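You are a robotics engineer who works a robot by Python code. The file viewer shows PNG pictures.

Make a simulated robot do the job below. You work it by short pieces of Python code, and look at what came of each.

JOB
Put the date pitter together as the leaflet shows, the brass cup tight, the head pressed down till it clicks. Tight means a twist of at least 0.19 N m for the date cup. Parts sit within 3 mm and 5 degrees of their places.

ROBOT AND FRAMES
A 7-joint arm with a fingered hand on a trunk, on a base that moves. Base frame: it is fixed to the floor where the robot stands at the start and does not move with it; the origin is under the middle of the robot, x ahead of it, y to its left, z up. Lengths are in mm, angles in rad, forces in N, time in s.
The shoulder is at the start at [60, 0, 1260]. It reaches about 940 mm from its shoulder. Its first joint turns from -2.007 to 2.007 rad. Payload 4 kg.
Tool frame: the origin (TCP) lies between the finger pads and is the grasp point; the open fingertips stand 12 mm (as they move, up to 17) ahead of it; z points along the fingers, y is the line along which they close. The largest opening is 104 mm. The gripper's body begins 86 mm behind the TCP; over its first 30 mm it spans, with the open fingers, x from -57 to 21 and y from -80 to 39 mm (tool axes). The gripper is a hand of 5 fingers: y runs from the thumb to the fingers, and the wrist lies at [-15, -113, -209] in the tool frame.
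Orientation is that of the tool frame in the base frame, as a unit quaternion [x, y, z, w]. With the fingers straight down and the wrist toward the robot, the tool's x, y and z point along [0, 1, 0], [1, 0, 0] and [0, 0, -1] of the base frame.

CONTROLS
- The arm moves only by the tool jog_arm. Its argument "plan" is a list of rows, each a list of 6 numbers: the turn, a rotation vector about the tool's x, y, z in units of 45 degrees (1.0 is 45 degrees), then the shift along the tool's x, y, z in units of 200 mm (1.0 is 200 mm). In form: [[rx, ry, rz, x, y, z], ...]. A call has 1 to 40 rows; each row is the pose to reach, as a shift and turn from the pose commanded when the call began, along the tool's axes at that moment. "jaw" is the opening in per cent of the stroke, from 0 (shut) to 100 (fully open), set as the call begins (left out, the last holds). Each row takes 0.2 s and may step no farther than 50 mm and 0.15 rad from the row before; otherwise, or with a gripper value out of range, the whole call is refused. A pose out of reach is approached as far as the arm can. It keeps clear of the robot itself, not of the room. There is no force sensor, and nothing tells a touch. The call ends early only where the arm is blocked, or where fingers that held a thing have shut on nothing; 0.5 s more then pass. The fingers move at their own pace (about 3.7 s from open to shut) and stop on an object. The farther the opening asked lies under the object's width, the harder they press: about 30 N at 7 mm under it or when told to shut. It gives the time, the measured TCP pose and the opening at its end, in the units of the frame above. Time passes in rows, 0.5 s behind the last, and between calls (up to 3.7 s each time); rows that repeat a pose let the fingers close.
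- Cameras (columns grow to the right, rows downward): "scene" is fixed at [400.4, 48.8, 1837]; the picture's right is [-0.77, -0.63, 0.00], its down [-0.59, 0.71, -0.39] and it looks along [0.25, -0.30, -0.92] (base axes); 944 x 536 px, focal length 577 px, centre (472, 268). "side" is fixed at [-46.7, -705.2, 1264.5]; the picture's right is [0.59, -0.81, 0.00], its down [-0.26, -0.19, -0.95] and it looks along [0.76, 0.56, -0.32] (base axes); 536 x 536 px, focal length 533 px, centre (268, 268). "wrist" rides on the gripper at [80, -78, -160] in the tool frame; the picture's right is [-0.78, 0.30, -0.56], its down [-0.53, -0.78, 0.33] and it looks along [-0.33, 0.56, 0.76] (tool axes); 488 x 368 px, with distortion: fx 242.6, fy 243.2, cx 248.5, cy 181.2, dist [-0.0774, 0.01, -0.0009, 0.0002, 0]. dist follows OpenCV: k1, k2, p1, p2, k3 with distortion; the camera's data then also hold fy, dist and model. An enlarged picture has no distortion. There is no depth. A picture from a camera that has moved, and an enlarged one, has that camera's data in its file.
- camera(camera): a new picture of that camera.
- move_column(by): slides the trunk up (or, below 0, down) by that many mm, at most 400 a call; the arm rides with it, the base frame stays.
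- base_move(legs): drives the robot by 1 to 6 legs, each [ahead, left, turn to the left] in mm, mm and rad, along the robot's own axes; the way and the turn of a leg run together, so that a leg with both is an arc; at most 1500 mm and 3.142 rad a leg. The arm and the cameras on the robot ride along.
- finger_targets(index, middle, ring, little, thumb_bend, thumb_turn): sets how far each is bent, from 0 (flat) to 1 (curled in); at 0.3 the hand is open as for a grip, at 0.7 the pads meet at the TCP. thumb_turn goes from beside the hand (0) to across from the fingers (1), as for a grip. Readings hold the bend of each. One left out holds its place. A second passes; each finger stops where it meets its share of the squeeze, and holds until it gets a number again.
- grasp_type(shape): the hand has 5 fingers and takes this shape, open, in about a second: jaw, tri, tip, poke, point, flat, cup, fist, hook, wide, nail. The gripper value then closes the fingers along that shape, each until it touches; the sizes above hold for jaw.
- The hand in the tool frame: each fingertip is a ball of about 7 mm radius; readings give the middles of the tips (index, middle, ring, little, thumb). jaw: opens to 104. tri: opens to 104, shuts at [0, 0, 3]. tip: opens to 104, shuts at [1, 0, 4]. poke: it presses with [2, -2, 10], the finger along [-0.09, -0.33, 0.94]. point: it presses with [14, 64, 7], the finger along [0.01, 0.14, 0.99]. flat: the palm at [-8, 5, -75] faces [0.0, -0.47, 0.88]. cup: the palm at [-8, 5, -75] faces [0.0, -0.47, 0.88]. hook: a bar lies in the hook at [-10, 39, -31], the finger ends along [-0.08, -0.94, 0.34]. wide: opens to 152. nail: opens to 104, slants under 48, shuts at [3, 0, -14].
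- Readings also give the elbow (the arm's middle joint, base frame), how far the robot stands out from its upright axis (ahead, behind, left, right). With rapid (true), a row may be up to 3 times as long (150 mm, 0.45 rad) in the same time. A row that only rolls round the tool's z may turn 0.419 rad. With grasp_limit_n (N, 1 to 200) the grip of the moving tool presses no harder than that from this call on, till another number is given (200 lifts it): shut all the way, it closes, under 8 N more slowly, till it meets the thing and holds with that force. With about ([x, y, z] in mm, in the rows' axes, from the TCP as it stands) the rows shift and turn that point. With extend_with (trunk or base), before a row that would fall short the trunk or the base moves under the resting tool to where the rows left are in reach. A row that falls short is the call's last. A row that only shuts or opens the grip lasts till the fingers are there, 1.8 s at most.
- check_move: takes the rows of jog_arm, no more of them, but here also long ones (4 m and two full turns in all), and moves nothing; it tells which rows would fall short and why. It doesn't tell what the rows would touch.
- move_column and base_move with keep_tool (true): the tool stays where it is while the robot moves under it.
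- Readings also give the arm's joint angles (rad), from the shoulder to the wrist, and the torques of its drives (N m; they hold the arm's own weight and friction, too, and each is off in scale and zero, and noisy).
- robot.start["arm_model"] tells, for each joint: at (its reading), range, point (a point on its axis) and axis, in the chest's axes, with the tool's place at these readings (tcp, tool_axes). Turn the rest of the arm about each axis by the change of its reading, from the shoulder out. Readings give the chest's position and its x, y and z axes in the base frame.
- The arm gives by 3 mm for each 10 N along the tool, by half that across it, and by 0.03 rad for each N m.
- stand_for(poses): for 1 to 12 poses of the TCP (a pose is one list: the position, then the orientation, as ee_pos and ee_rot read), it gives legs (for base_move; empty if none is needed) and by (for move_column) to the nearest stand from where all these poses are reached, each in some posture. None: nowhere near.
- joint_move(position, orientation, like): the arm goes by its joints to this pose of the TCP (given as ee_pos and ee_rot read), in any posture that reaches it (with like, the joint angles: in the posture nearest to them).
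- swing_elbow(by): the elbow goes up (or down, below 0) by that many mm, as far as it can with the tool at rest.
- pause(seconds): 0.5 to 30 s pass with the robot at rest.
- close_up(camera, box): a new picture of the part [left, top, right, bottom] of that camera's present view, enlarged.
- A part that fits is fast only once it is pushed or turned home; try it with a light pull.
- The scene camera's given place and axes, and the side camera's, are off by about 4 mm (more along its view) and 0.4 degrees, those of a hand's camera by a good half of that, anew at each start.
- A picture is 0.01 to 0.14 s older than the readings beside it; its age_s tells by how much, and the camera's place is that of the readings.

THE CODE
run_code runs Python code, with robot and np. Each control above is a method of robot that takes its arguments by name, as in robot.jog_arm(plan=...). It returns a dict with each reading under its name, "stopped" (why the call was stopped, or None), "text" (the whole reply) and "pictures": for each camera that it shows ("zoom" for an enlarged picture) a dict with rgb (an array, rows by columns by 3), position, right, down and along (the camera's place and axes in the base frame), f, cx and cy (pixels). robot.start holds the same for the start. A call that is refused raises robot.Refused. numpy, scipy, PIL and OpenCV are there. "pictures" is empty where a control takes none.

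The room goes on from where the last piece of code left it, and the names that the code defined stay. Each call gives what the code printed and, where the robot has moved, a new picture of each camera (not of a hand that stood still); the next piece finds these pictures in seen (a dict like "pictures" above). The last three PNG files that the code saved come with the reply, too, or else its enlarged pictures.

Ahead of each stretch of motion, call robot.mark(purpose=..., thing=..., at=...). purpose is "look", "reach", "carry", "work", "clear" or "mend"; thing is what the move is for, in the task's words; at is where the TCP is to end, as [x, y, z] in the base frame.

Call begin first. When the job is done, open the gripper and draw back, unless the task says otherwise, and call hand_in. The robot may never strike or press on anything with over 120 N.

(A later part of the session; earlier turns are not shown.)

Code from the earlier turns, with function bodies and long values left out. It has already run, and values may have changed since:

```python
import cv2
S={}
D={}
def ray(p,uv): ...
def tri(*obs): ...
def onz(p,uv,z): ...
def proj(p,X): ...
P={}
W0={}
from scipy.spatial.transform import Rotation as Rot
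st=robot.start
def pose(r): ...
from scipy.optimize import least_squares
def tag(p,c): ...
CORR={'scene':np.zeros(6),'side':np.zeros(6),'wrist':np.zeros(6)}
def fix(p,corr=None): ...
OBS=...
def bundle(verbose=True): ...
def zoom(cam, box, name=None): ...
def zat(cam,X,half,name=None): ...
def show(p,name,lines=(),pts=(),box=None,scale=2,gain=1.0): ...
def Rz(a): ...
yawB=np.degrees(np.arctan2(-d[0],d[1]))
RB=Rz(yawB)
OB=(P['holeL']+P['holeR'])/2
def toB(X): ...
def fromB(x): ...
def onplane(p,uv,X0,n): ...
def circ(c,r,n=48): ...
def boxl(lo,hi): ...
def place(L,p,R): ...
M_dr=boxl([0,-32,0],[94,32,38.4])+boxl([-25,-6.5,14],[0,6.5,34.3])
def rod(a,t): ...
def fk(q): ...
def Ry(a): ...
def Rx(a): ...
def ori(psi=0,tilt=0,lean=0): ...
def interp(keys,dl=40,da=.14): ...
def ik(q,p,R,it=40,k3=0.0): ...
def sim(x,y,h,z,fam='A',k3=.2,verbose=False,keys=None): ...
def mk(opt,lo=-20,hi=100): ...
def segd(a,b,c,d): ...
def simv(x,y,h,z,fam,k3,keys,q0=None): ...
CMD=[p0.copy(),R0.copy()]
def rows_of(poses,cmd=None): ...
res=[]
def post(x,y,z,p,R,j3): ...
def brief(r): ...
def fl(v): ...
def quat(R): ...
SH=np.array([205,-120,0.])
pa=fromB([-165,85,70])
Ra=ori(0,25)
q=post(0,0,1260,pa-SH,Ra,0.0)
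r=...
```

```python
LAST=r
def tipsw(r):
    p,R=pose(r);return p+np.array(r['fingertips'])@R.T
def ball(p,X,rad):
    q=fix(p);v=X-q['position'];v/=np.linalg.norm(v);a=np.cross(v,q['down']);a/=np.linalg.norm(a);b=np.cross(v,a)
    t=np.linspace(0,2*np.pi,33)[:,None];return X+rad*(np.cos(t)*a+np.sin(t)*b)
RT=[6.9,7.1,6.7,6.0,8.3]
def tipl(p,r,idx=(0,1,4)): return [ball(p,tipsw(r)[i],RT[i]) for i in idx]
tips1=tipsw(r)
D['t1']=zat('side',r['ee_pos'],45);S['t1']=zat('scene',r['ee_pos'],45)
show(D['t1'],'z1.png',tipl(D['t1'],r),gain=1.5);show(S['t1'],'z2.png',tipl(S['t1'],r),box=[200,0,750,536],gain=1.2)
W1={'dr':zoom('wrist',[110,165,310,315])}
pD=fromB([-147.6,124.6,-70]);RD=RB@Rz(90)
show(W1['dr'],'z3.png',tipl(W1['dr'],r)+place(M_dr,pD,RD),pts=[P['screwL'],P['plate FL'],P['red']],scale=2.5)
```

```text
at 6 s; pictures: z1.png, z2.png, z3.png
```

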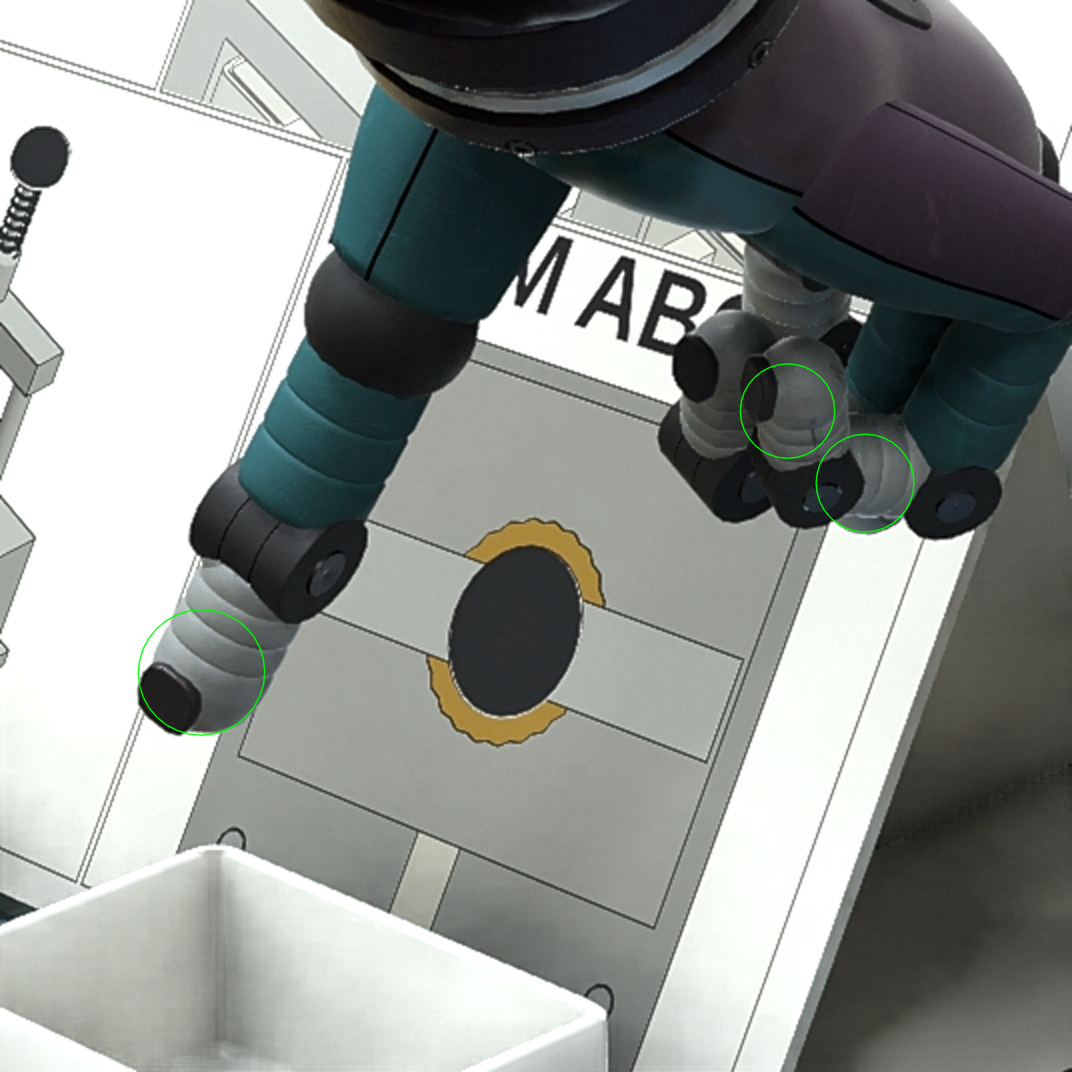

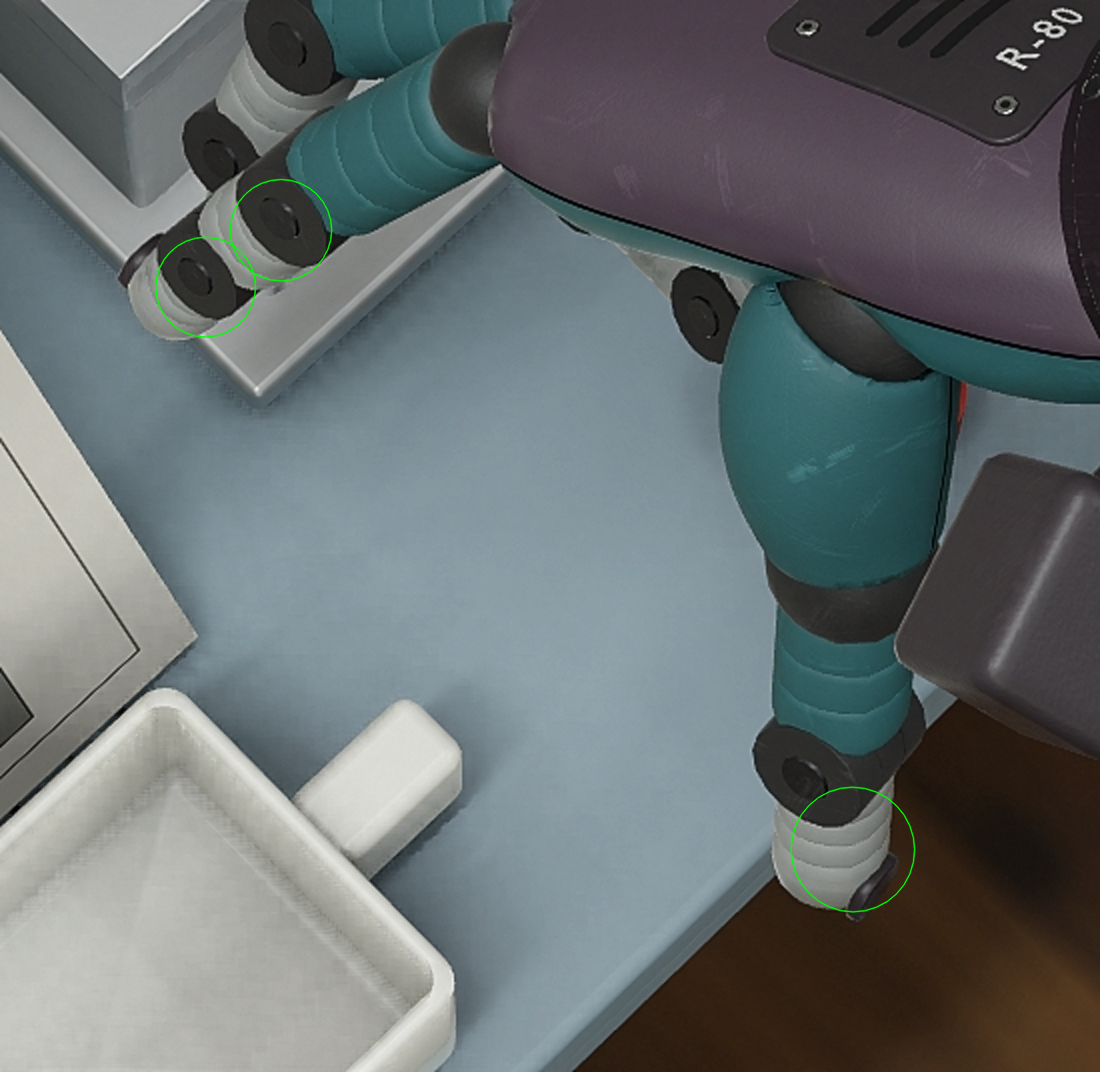

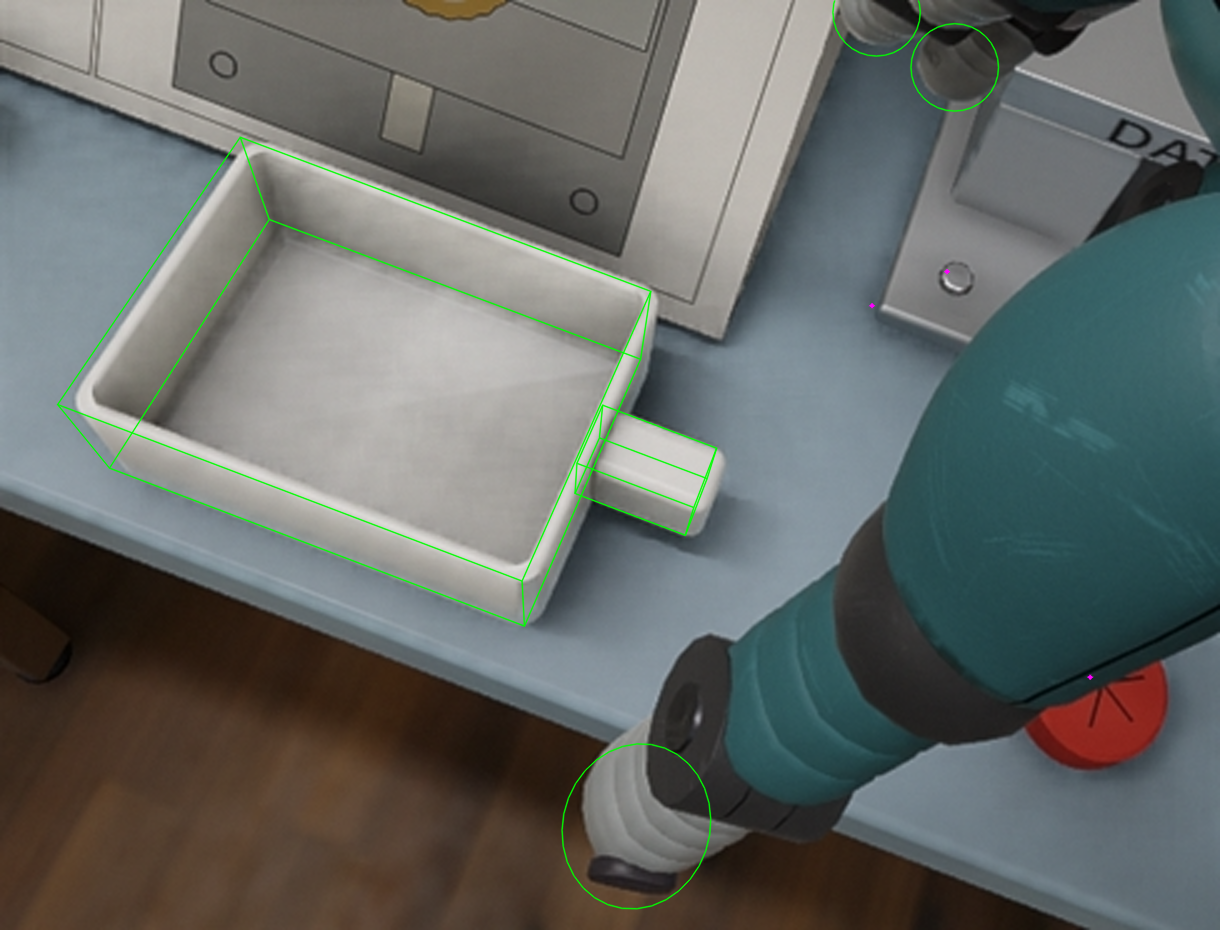

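```python
POSES={0:pose(st),1:pose(LAST)}
PERR={0:np.zeros(6),1:np.zeros(6)}
for k in W0: W0[k]['pose']=0
W1['dr']['pose']=1
def fix(p,corr=None,perr=None):
    c=(corr or CORR)[p['cam']]
    M=np.stack([p['right'],p['down'],p['along']],1)
    M2=M@Rot.from_rotvec(c[3:]).as_matrix();o=np.array(p['position'])+M@c[:3]
    if 'pose' in p:
        e=(perr or PERR)[p['pose']];Re=Rot.from_rotvec(e[3:]).as_matrix();c0=POSES[p['pose']][0]
        o=c0+e[:3]+Re@(o-c0);M2=Re@M2
    q=dict(p);q['position']=o;q['right'],q['down'],q['along']=M2.T
    return q
A=np.array
OBS['screwL'].append((W1['dr'],A((957,276.5))/2.5));OBS['plate FL'].append((W1['dr'],A((878,309))/2.5));OBS['red'].append((W1['dr'],A((1103,686))/2.5))
OBS['lcL']=[(S['dr'],(148.5,333)),(W1['dr'],A((223,65))/2.5),(W0['drawer'],(145,14))]
OBS['lcR']=[(S['dr'],(370,129.5)),(W1['dr'],A((584,201))/2.5),(W0['drawer'],(268,114))]
OBS['lk']=[(S['dr'],(365,92)),(W1['dr'],A((623,158))/2.5),(D['dr'],A((926,360))/2),(D['t1'],A((655,928))/2)]
OBS['lh']=[(S['dr'],(254,192)),(W1['dr'],A((435,88))/2.5),(D['dr'],A((707,270))/2),(D['t1'],A((460,847))/2)]
t0_=A(st['fingertips']);t1_=A(LAST['fingertips'])
KNOWN=[(D['tips'],(163,374),0,t0_[0],.5),(D['tips'],(237,388),0,t0_[1],.5),(D['tips'],(307,378),0,t0_[2],.5),(D['tips'],(368,281),0,t0_[3],.5),(D['thumb'],(264,379),0,t0_[4],.5),
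(S['tips'],(162,179),0,t0_[0],.7),(S['tips'],(658,488),0,t0_[4],.7),
(W0['head'],(208,198),0,t0_[0],.7),(W0['head'],(256,234),0,t0_[1],.7),(W0['head'],(309,259),0,t0_[2],.7),
(D['t1'],(104,338),1,t1_[4],.5),(S['t1'],(616,425.5),1,t1_[4],.5),(S['t1'],(288.5,145.5),1,t1_[0],.5),
(W1['dr'],A((645,815))/2.5,1,t1_[4],.8),(W1['dr'],A((878,5))/2.5,1,t1_[0],.7),(W1['dr'],A((957,62))/2.5,1,t1_[1],.7)]
def bundle(verbose=True,sp=1.0):
    names=list(OBS);cams=list(CORR);ps=list(PERR);n0=18+6*len(ps)
    X0=np.concatenate([CORR[c] for c in cams]+[PERR[k] for k in ps]+[tri(*[(fix(p),uv) for p,uv in OBS[n]])[0] for n in names])
    sig={'scene':A([3,3,6,.005,.005,.005]),'side':A([3,3,6,.005,.005,.005]),'wrist':A([1.7,1.7,3,.003,.003,.003])}
    def unpack(x): return {c:x[6*i:6*i+6] for i,c in enumerate(cams)},{k:x[18+6*i:24+6*i] for i,k in enumerate(ps)},dict(zip(names,x[n0:].reshape(-1,3)))
    def kres(corr,perr):
        out=[]
        for p,uv,k,t,s in KNOWN:
            X=POSES[k][0]+perr[k][:3]+Rot.from_rotvec(perr[k][3:]).apply(POSES[k][1]@t)
            q=fix(p,corr,perr);out.append((proj(q,X)-uv)*((X-q['position'])@q['along'])/p['f'])
        return out
    def res(x):
        corr,perr,pts=unpack(x)
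        r=[corr[c]/sig[c] for c in cams]+[perr[k]/A([1,1,1,.003,.003,.003])/sp for k in ps]
        for n in names:
            for p,uv in OBS[n]: r.append((proj(fix(p,corr,perr),pts[n])-uv)/0.7)
        r+=[e/k[4] for e,k in zip(kres(corr,perr),KNOWN)]
        zt=A([pts[n][2] for n in ('holeL','holeR','top FL','top FR','top BL','top BR')]);r.append((zt-zt.mean())/.2)
        return np.concatenate(r)
    s=least_squares(res,X0,x_scale='jac');corr,perr,pts=unpack(s.x)
    CORR.update(corr);PERR.update(perr);P.update(pts)
    for c,v in list(corr.items())+list(perr.items()): print(c,v[:3],np.round(np.degrees(v[3:]),2).tolist())
    if verbose:
        for n in names: print(n,P[n],[np.round(proj(fix(p),P[n])-uv,1).tolist() for p,uv in OBS[n]])
    print([np.round(e,1).tolist() for e in kres(corr,perr)]);print('cost',s.cost)
def setB():
    global yawB,RB,OB
    d=(P['holeL']-P['holeR'])+(P['top FL']-P['top FR'])+(P['top BL']-P['top BR'])+(P['screwL']-P['screwR'])+(P['plate FL']-P['plate FR'])
    yawB=np.degrees(np.arctan2(-d[0],d[1]));RB=Rz(yawB);OB=(P['holeL']+P['holeR'])/2;print('yaw',yawB,OB)
bundle();setB()
pD=fromB([-147.6,124.4,-70]);RD=RB@Rz(90)
show(W1['dr'],'z1.png',place(M_dr,pD,RD),pts=[P['screwL'],P['plate FL'],P['red']],scale=3.5,box=[0,30,320,280])
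show(D['dr'],'z2.png',place(M_dr,pD,RD))
show(S['dr'],'z3.png',place(M_dr,pD,RD),box=[220,80,680,520],scale=2.4)
```

```text
scene [ 1.8  1.  -1.1] [-0.34, 0.46, -0.01]
side [-0.7  4.3 -3.9] [-0.03, 0.01, -0.13]
wrist [0.9 1.9 0.1] [-0.13, 0.23, 0.07]
0 [-0.5 -0.2  0.6] [-0.08, -0.09, -0.07]
1 [ 0.9  0.3 -0.1] [0.0, 0.1, 0.15]
holeL [ 721.5 -215.4  870.4] [[0.3, 0.3], [0.5, 0.1], [-0.2, -0.6]]
holeR [ 709.1 -325.1  870.4] [[0.1, 0.1], [0.1, 0.5], [0.2, -0.6]]
top FL [ 673.2 -195.3  870.4] [[-0.4, 0.3], [-0.4, -0.2], [0.9, 0.7]]
top FR [ 658.  -334.1  870.4] [[0.2, -1.1], [-1.1, 1.0], [0.4, -1.0]]
top BR [ 761.8 -346.2  870.3] [[0.3, -0.2], [0.1, -0.6], [-0.8, 0.1]]
top BL [ 776.6 -206.4  870.4] [[0.0, 0.1], [0.7, -0.7], [-1.1, 0.6]]
screwL [ 652.8 -200.5  809.9] [[0.2, 0.4], [0.4, -0.1], [-0.4, -0.2], [0.3, -0.1]]
screwR [ 638.7 -324.3  810. ] [[0.2, 0.2], [0.2, 0.0], [0.1, -0.4]]
plate FL [ 640.3 -184.2  806.7] [[-0.2, 1.8], [0.7, -0.1], [0.4, -0.7], [1.4, 0.3]]
plate FR [ 623.9 -338.3  806.9] [[-0.5, -0.0], [-0.3, -0.1], [0.6, 0.8]]
red [ 566.  -245.   814.6] [[0.3, 0.1], [-0.1, 0.0], [0.6, -0.1], [-0.5, -0.3]]
cup top [ 600.9 -440.8  850.5] [[-0.1, 0.4], [0.3, -0.2], [0.1, 0.2]]
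knob [ 704.4 -455.5 1022.4] [[-0.6, -0.3], [-0.4, -0.4], [0.1, 1.2]]
lcL [648.3 -22.2 824.5] [[0.0, -0.1], [0.1, -0.3], [-0.3, 0.2]]
lcR [ 638.5 -110.4  824.5] [[-0.0, -0.1], [-0.1, 0.2], [-0.0, -0.1]]
lk [ 644.7 -116.6  837. ] [[-0.2, -2.0], [-1.0, 0.4], [-0.7, 0.4], [-0.5, 0.1]]
lh [649.4 -72.1 837.3] [[0.1, 0.3], [-0.6, 0.2], [0.2, -0.2], [0.4, 0.1]]
[[0.4, -0.1], [0.6, 0.4], [0.5, -0.9], [-0.5, 0.3], [-0.4, 0.3], [-0.1, -0.2], [0.1, 0.4], [-0.0, -0.6], [-0.1, -0.4], [0.4, -0.4], [-0.2, -0.0], [-0.0, 0.3], [0.5, 0.2], [-0.3, -0.1], [0.1, 0.5], [-0.1, 0.2]]
cost 45.93676489914349
yaw -6.245892743580885 [ 715.3 -270.2  870.4]
at 6 s; pictures: z1.png, z2.png, z3.png
```

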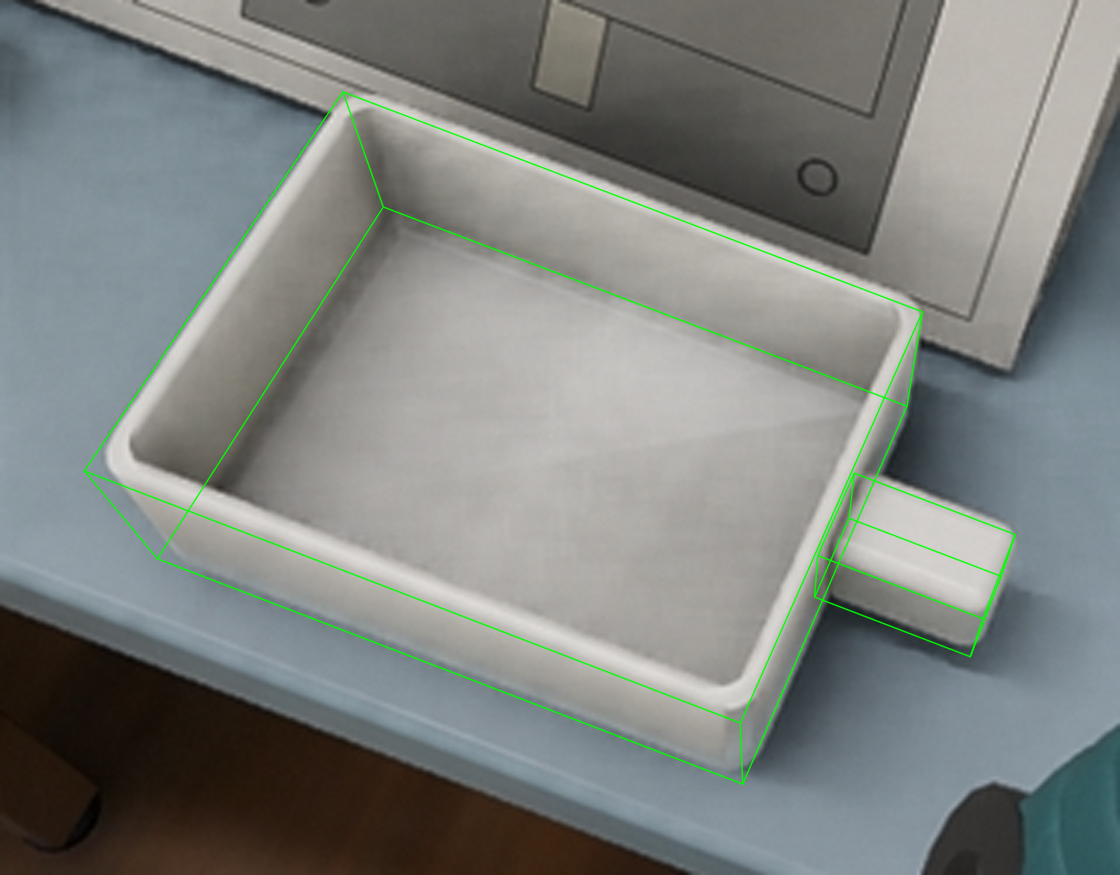

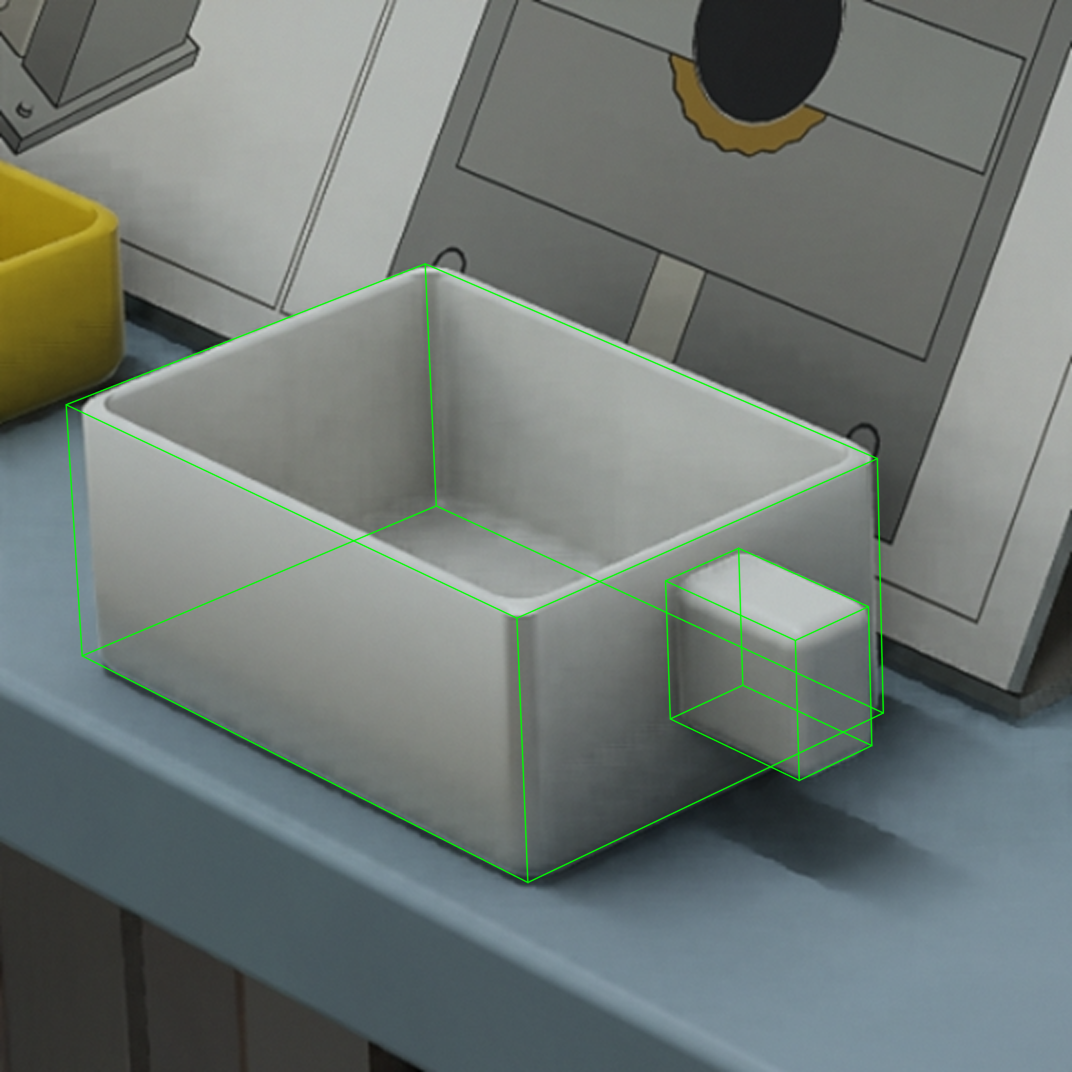

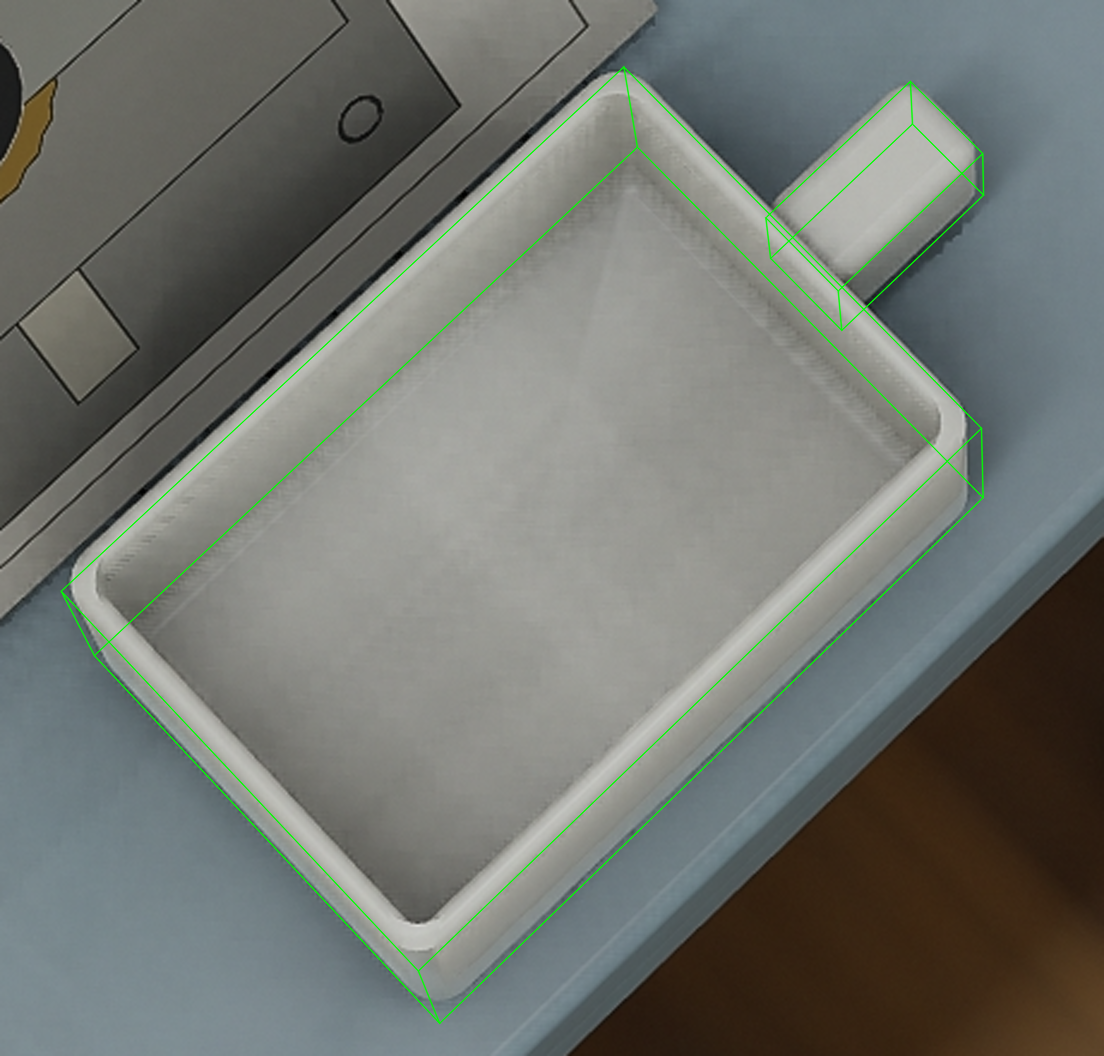

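```python
M_dr=boxl([0,-31.5,0],[93,31.5,38.4])+boxl([-24.7,-6.5,14],[0,6.5,34.3])
pD=fromB([-146.7,124.3,-70])
p1,R1=pose(LAST)
for nm,uv,xx in (('little PIP low',(950,540),-52),('little DIP low',(812,528),-41),('ring DIP low',(735,521),-27)):
    print(nm,R1.T@(onplane(D['t1'],A(uv)/2,p1+R1[:,0]*xx,R1[:,0])-p1))
def sync(r=None):
    r=r or LAST;CMD[0],CMD[1]=pose(r)
def spline(keys,n,ease=True):
    # smooth path from CMD through keys, n rows
    from scipy.interpolate import PchipInterpolator
    ks=[tuple(CMD)]+list(keys);Rref=ks[len(ks)//2][1]
    V=A([np.concatenate([p,Rot.from_matrix(Rref.T@R).as_rotvec()*300]) for p,R in ks])
    s=np.concatenate([[0],np.cumsum(np.maximum(np.linalg.norm(np.diff(V[:,:3],axis=0),axis=1),np.linalg.norm(np.diff(V[:,3:],axis=0),axis=1)))])
    f=PchipInterpolator(s/s[-1],V)
    while True:
        w=np.minimum(np.minimum(np.arange(1,n+1),np.arange(n,0,-1)),3.) if ease else np.ones(n)
        out=[(v[:3],Rref@Rot.from_rotvec(v[3:]/300).as_matrix()) for v in f(np.cumsum(w)/w.sum())]
        al=[ks[0]]+out
        if all(np.linalg.norm(a[0]-b[0])<48 and Rot.from_matrix(a[1].T@b[1]).magnitude()<.145 for a,b in zip(al[:-1],al[1:])): return out
        n+=1
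def go(poses,quiet=False,**kw):
    global LAST
    r=robot.jog_arm(plan=rows_of(poses),**kw);LAST=r
    CMD[0],CMD[1]=poses[-1][0].copy(),poses[-1][1].copy()
    p,R=pose(r)
    if not quiet: brief(r)
    print(' err B',(p-CMD[0])@RB,'rot B deg',np.round(np.degrees(Rot.from_matrix(R@CMD[1].T).as_rotvec())@RB,2).tolist())
    if r['stopped']: print(r['text'][:300])
    return r
def chk(poses): print(robot.check_move(plan=rows_of(poses))['text'].split('\n')[0])
sync()
TD=38
gD=fromB([-146.7,107.3,-42.3])-PERR[1][:3]
chk([(gD,ori(0,TD)),(gD+[0,0,35],ori(0,TD)),(fromB([-168,0,-15]),ori(-90,TD-7)),(fromB([-62,0,-33]),ori(-90,TD))])
robot.mark(purpose='reach',thing='drawer',at=fl(gD))
r=go(spline([(gD+RB@A([0,-6,22]),ori(0,TD))],10),jaw=33)
S['t2']=zat('scene',r['ee_pos'],45);D['t2']=zat('side',r['ee_pos'],45);W2=zoom('wrist',[150,150,330,290])
show(D['t2'],'z1.png',tipl(D['t2'],r),gain=1.5,scale=1.6);show(S['t2'],'z2.png',tipl(S['t2'],r),box=[200,0,750,536],gain=1.2,scale=1.6)
show(W2,'z3.png',tipl(W2,r)+place(M_dr,pD,RD),scale=2)
```

```text
little PIP low [-52.   17.1 -37.3]
little DIP low [-41.    1.5 -36. ]
ring DIP low [-27.    4.3 -24.7]
every row is in reach
t 9.5 stopped None pos [ 578.1 -152.2  849.2] B [-149.3  102.4  -21.2] grip 34.1 
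 q [0.778, 1.335, 0.03, 2.086, -1.136, -0.956, 0.576] tau [1.06, -17.27, 0.05, 3.09, -0.21, -1.01, -0.21] 
 bend [0.57, 0.57, 0.95, 0.96, 0.57, 1.0] tips [[9.0, 24.0, 4.4], [-8.5, 24.0, 4.0], [-26.0, -6.7, -55.5], [-36.3, -8.2, -61.4], [-0.4, -25.3, 2.5]]
 err B [-1.7  1.5 -1.1] rot B deg [0.35, 0.08, 0.09]
at 9 s; pictures: scene, wrist, side, z1.png, z2.png, z3.png
```

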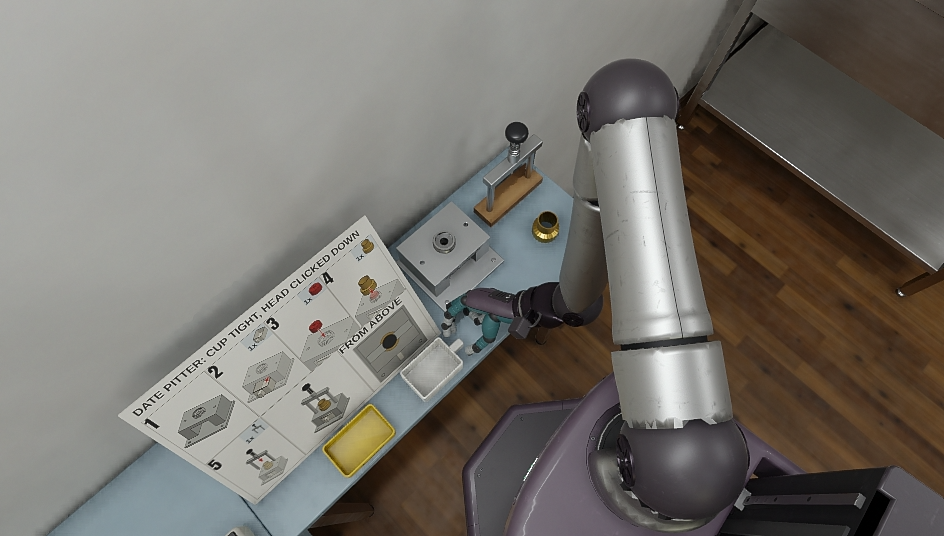

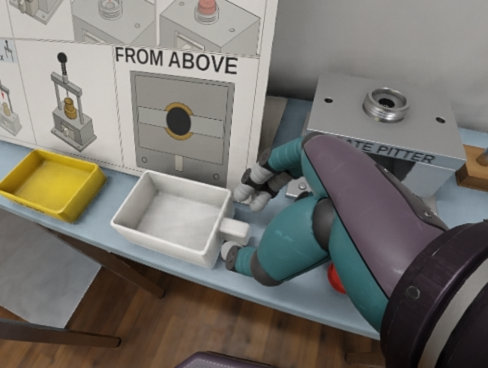

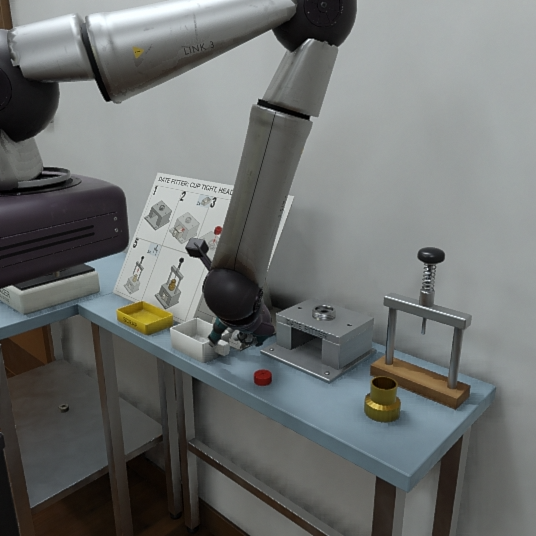

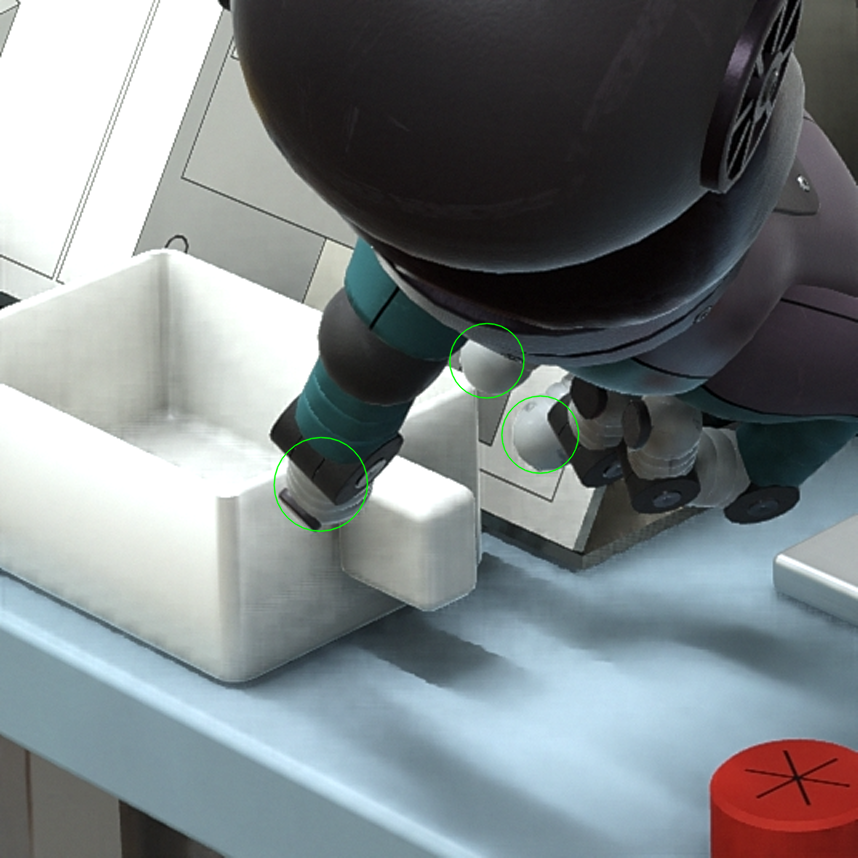

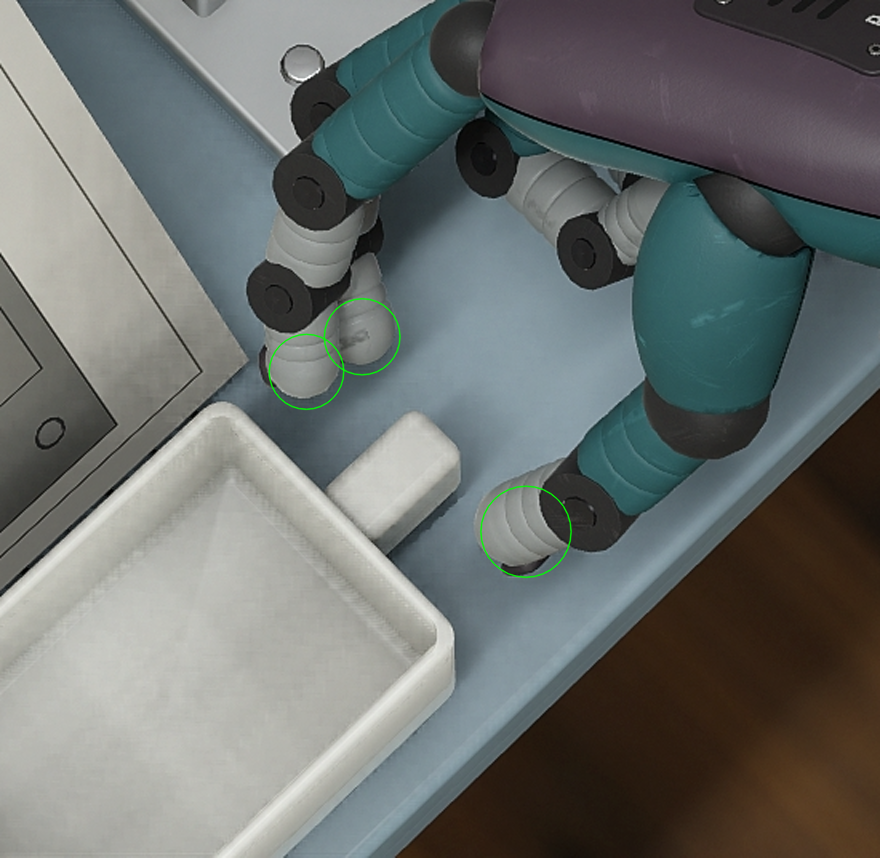

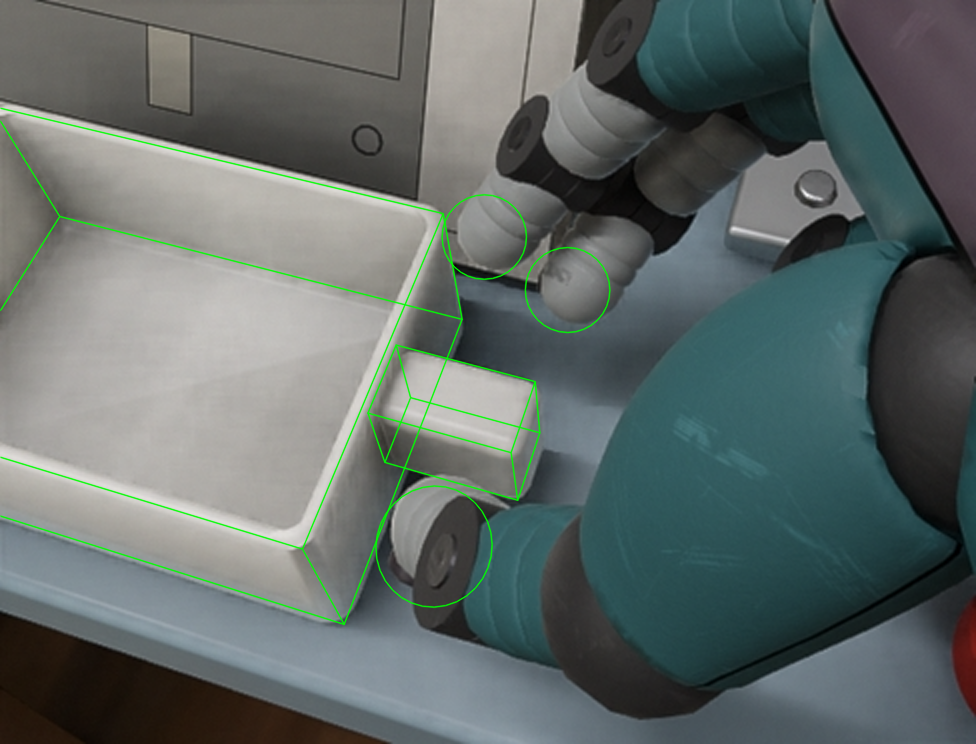

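```python
W2b=zoom('wrist',[295,60,475,190]);show(W2b,'z1.png',pts=[P[n] for n in ('holeL','holeR','top FR','top BL','top BR')],scale=2.5)
W2c=zoom('wrist',[115,60,250,190]);show(W2c,'z2.png',scale=2.5)
```

```text
at 9 s; pictures: z1.png, z2.png
```

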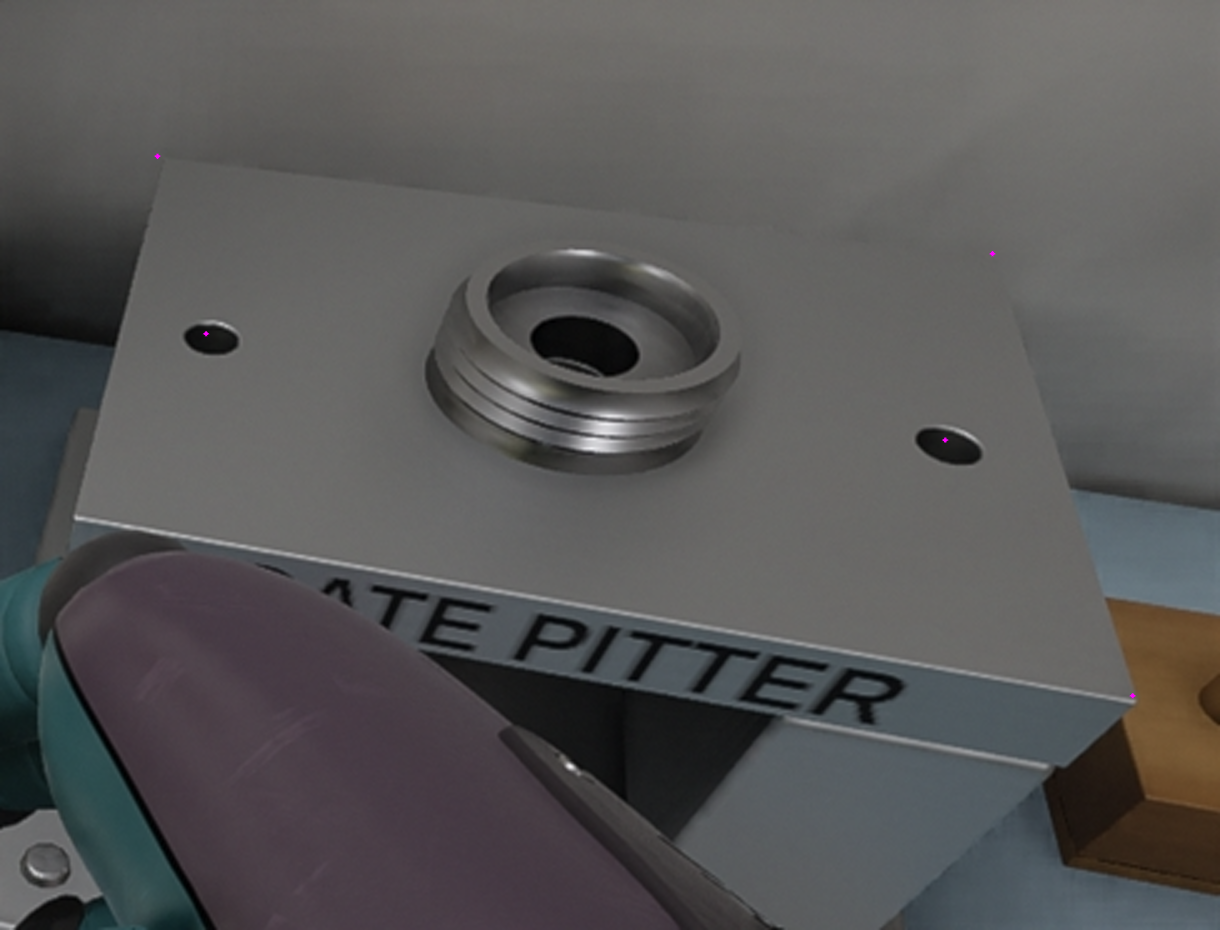

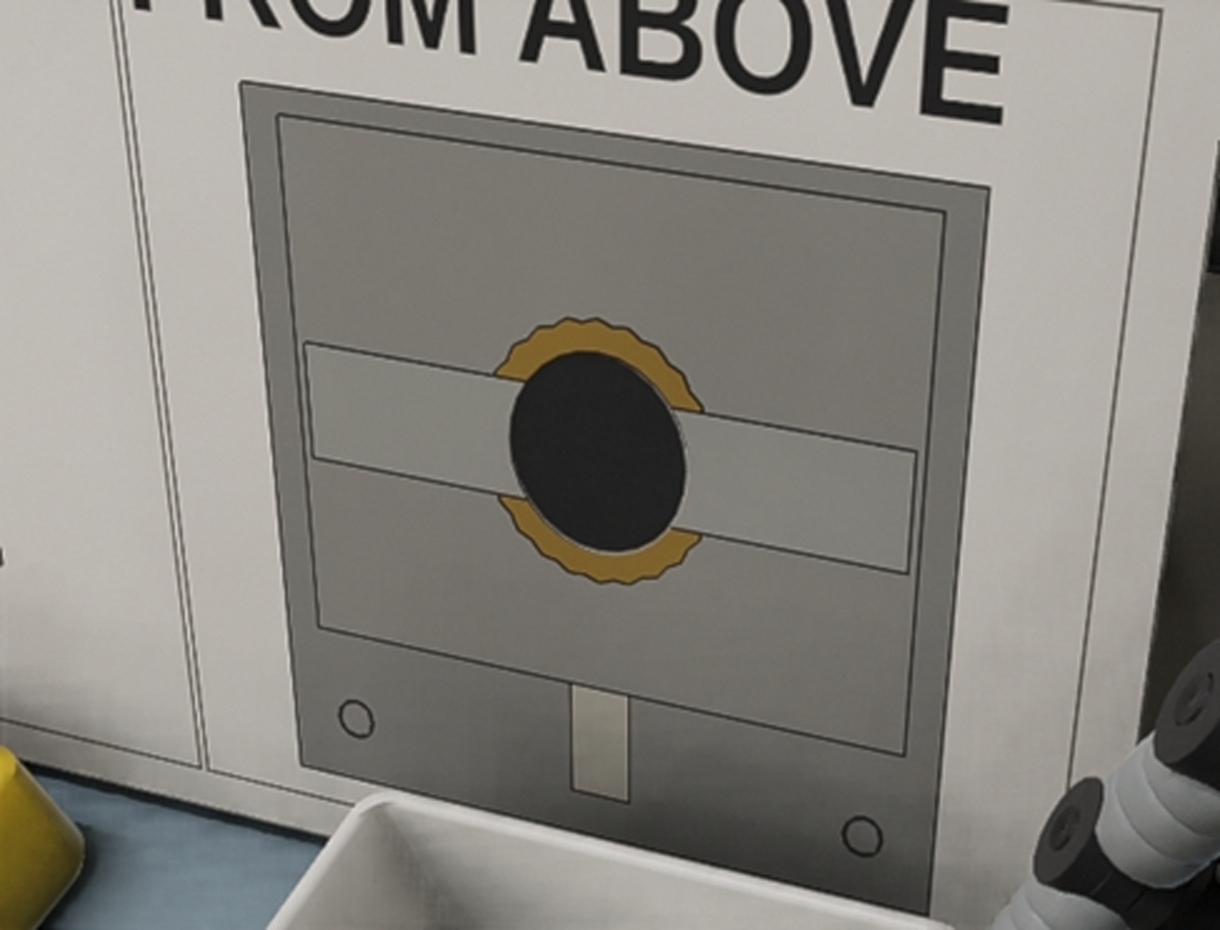

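```python
POSES[2]=pose(LAST);PERR[2]=np.zeros(6);t2_=A(LAST['fingertips'])
for w in (W2,W2b,W2c): w['pose']=2
for n,uv in (('holeL',(211.5,338)),('holeR',(949,444.5)),('top FL',(76,517)),('top FR',(1135,701)),('top BL',(162,158))): OBS[n].append((W2b,A(uv)/2.5))
for n,uv in (('lcL',(356.5,719)),('lcR',(862,836)),('lk',(905,756)),('lh',(630,696))): OBS[n].append((W2c,A(uv)/2.5))
OBS['screwL'].append((W2,A((817,185))/2))
for i,a,b,c in ((0,(303,363),(491,362),(494,230)),(1,(360,330),(546,433),(580,284)),(4,(519,525),(328,486),(446,530))):
    KNOWN+=[(S['t2'],A(a)/1.6+[200,0],2,t2_[i],.5),(D['t2'],A(b)/1.6,2,t2_[i],.5),(W2,A(c)/2,2,t2_[i],.7)]
bundle(False);setB()
H=cv2.getPerspectiveTransform(np.float32([[278,114],[945,212],[905,756],[319,627]]),np.float32([[54.5,70],[54.5,-70],[-50.3,-70],[-50.3,70]]))
print(cv2.perspectiveTransform(np.float32([[[571,790],[630,803],[305,343],[916,452],[908,574],[313,457],[356.5,719],[302,764],[597,451]]]),H))
print(toB(P['red']),toB(P['cup top']),toB(P['top FL']),toB(P['top FR']),toB(P['holeL']))
pD=fromB([-146.7,124.3,-70]);RD=RB@Rz(90)
show(W2,'z1.png',place(M_dr,pD,RD),scale=2)
```

```text
scene [ 0.7  0.3 -1.9] [-0.41, 0.54, -0.02]
side [-0.5  4.3 -4.5] [-0.04, -0.03, -0.07]
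wrist [-0.5  2.6 -1. ] [-0.08, 0.33, 0.05]
0 [-0.7 -0.2  0.7] [-0.07, -0.06, -0.13]
1 [ 0.7  0.3 -0.1] [-0.13, -0.03, 0.06]
2 [ 0.4  0.  -0.2] [0.01, 0.04, 0.18]
[[0.5, -0.0], [0.7, 0.4], [0.5, -0.8], [-0.5, 0.3], [-0.4, 0.4], [-0.1, -0.2], [-0.1, 0.4], [0.9, -1.1], [0.7, -0.9], [1.2, -1.0], [0.1, 0.1], [-0.2, 0.0], [0.5, -0.2], [0.9, -1.2], [1.1, 0.1], [0.7, -0.3], [-0.1, 1.0], [-0.1, -0.3], [-0.6, 0.5], [-0.4, 0.6], [-0.3, 0.2], [-1.2, 0.3], [0.6, 0.4], [-0.4, -0.3], [-0.6, 1.4]]
cost 70.35235168054717
yaw -6.249537638697691 [ 714.7 -270.1  870.4]
[[[-75.4   7.4]
  [-75.2  -7.1]
  [ 11.2  67.9]
  [ 11.4 -67.7]
  [-12.4 -67.8]
  [-12.3  68.1]
  [-70.4  61.9]
  [-84.9  77.7]
  [  0.2   0.3]]]
[-151.5    8.8  -55.6] [ -95.3 -182.2  -19.9] [-50.   69.9   0. ] [-50.  -69.8  -0. ] [ 0.2 55.2 -0. ]
at 9 s; pictures: z1.png
```

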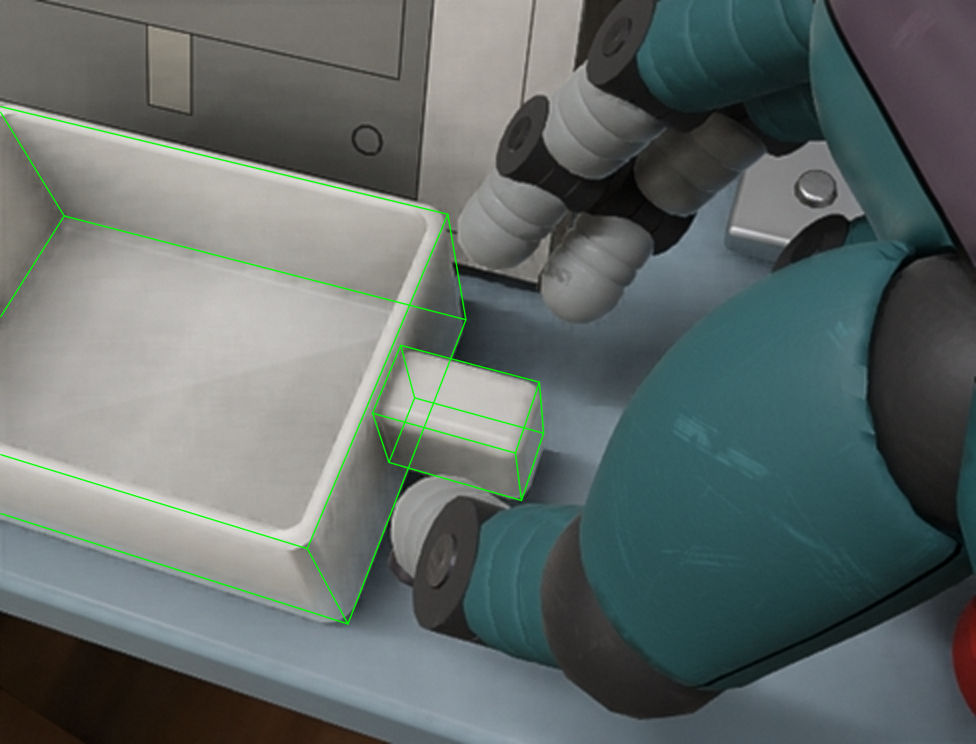

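```python
pD=fromB([-146.7,124.7,-70])
sync()
gD=fromB([-146.9,106.9,-43])
r=go(spline([(gD,ori(0,TD))],5))
e=(pose(r)[0]-gD)@RB
if np.abs(e).max()<1.3:
    r=go([tuple(CMD)],jaw=0,grasp_limit_n=25)
W3=zoom('wrist',[120,130,330,290]);show(W3,'z1.png',place(M_dr,pD,RD),scale=2)
D3=zat('side',r['ee_pos'],45);show(D3,'z2.png',place(M_dr,pD,RD),scale=1.6,gain=1.2)
```

```text
t 10.9 stopped None pos [ 581.9 -147.5  827.7] B [-145.3  107.4  -42.7] grip 34.1 
 q [0.768, 1.405, 0.037, 2.037, -1.105, -0.963, 0.541] tau [0.59, -16.53, 1.56, 3.34, -0.23, -1.02, -0.12] 
 bend [0.57, 0.57, 0.95, 0.96, 0.57, 1.0] tips [[9.0, 24.0, 4.4], [-8.5, 24.0, 4.0], [-26.0, -6.7, -55.5], [-36.3, -8.2, -61.4], [-0.4, -25.3, 2.5]]
 err B [1.6 0.5 0.3] rot B deg [-0.19, -0.21, 0.09]
at 11 s; pictures: scene, wrist, side, z1.png, z2.png
```

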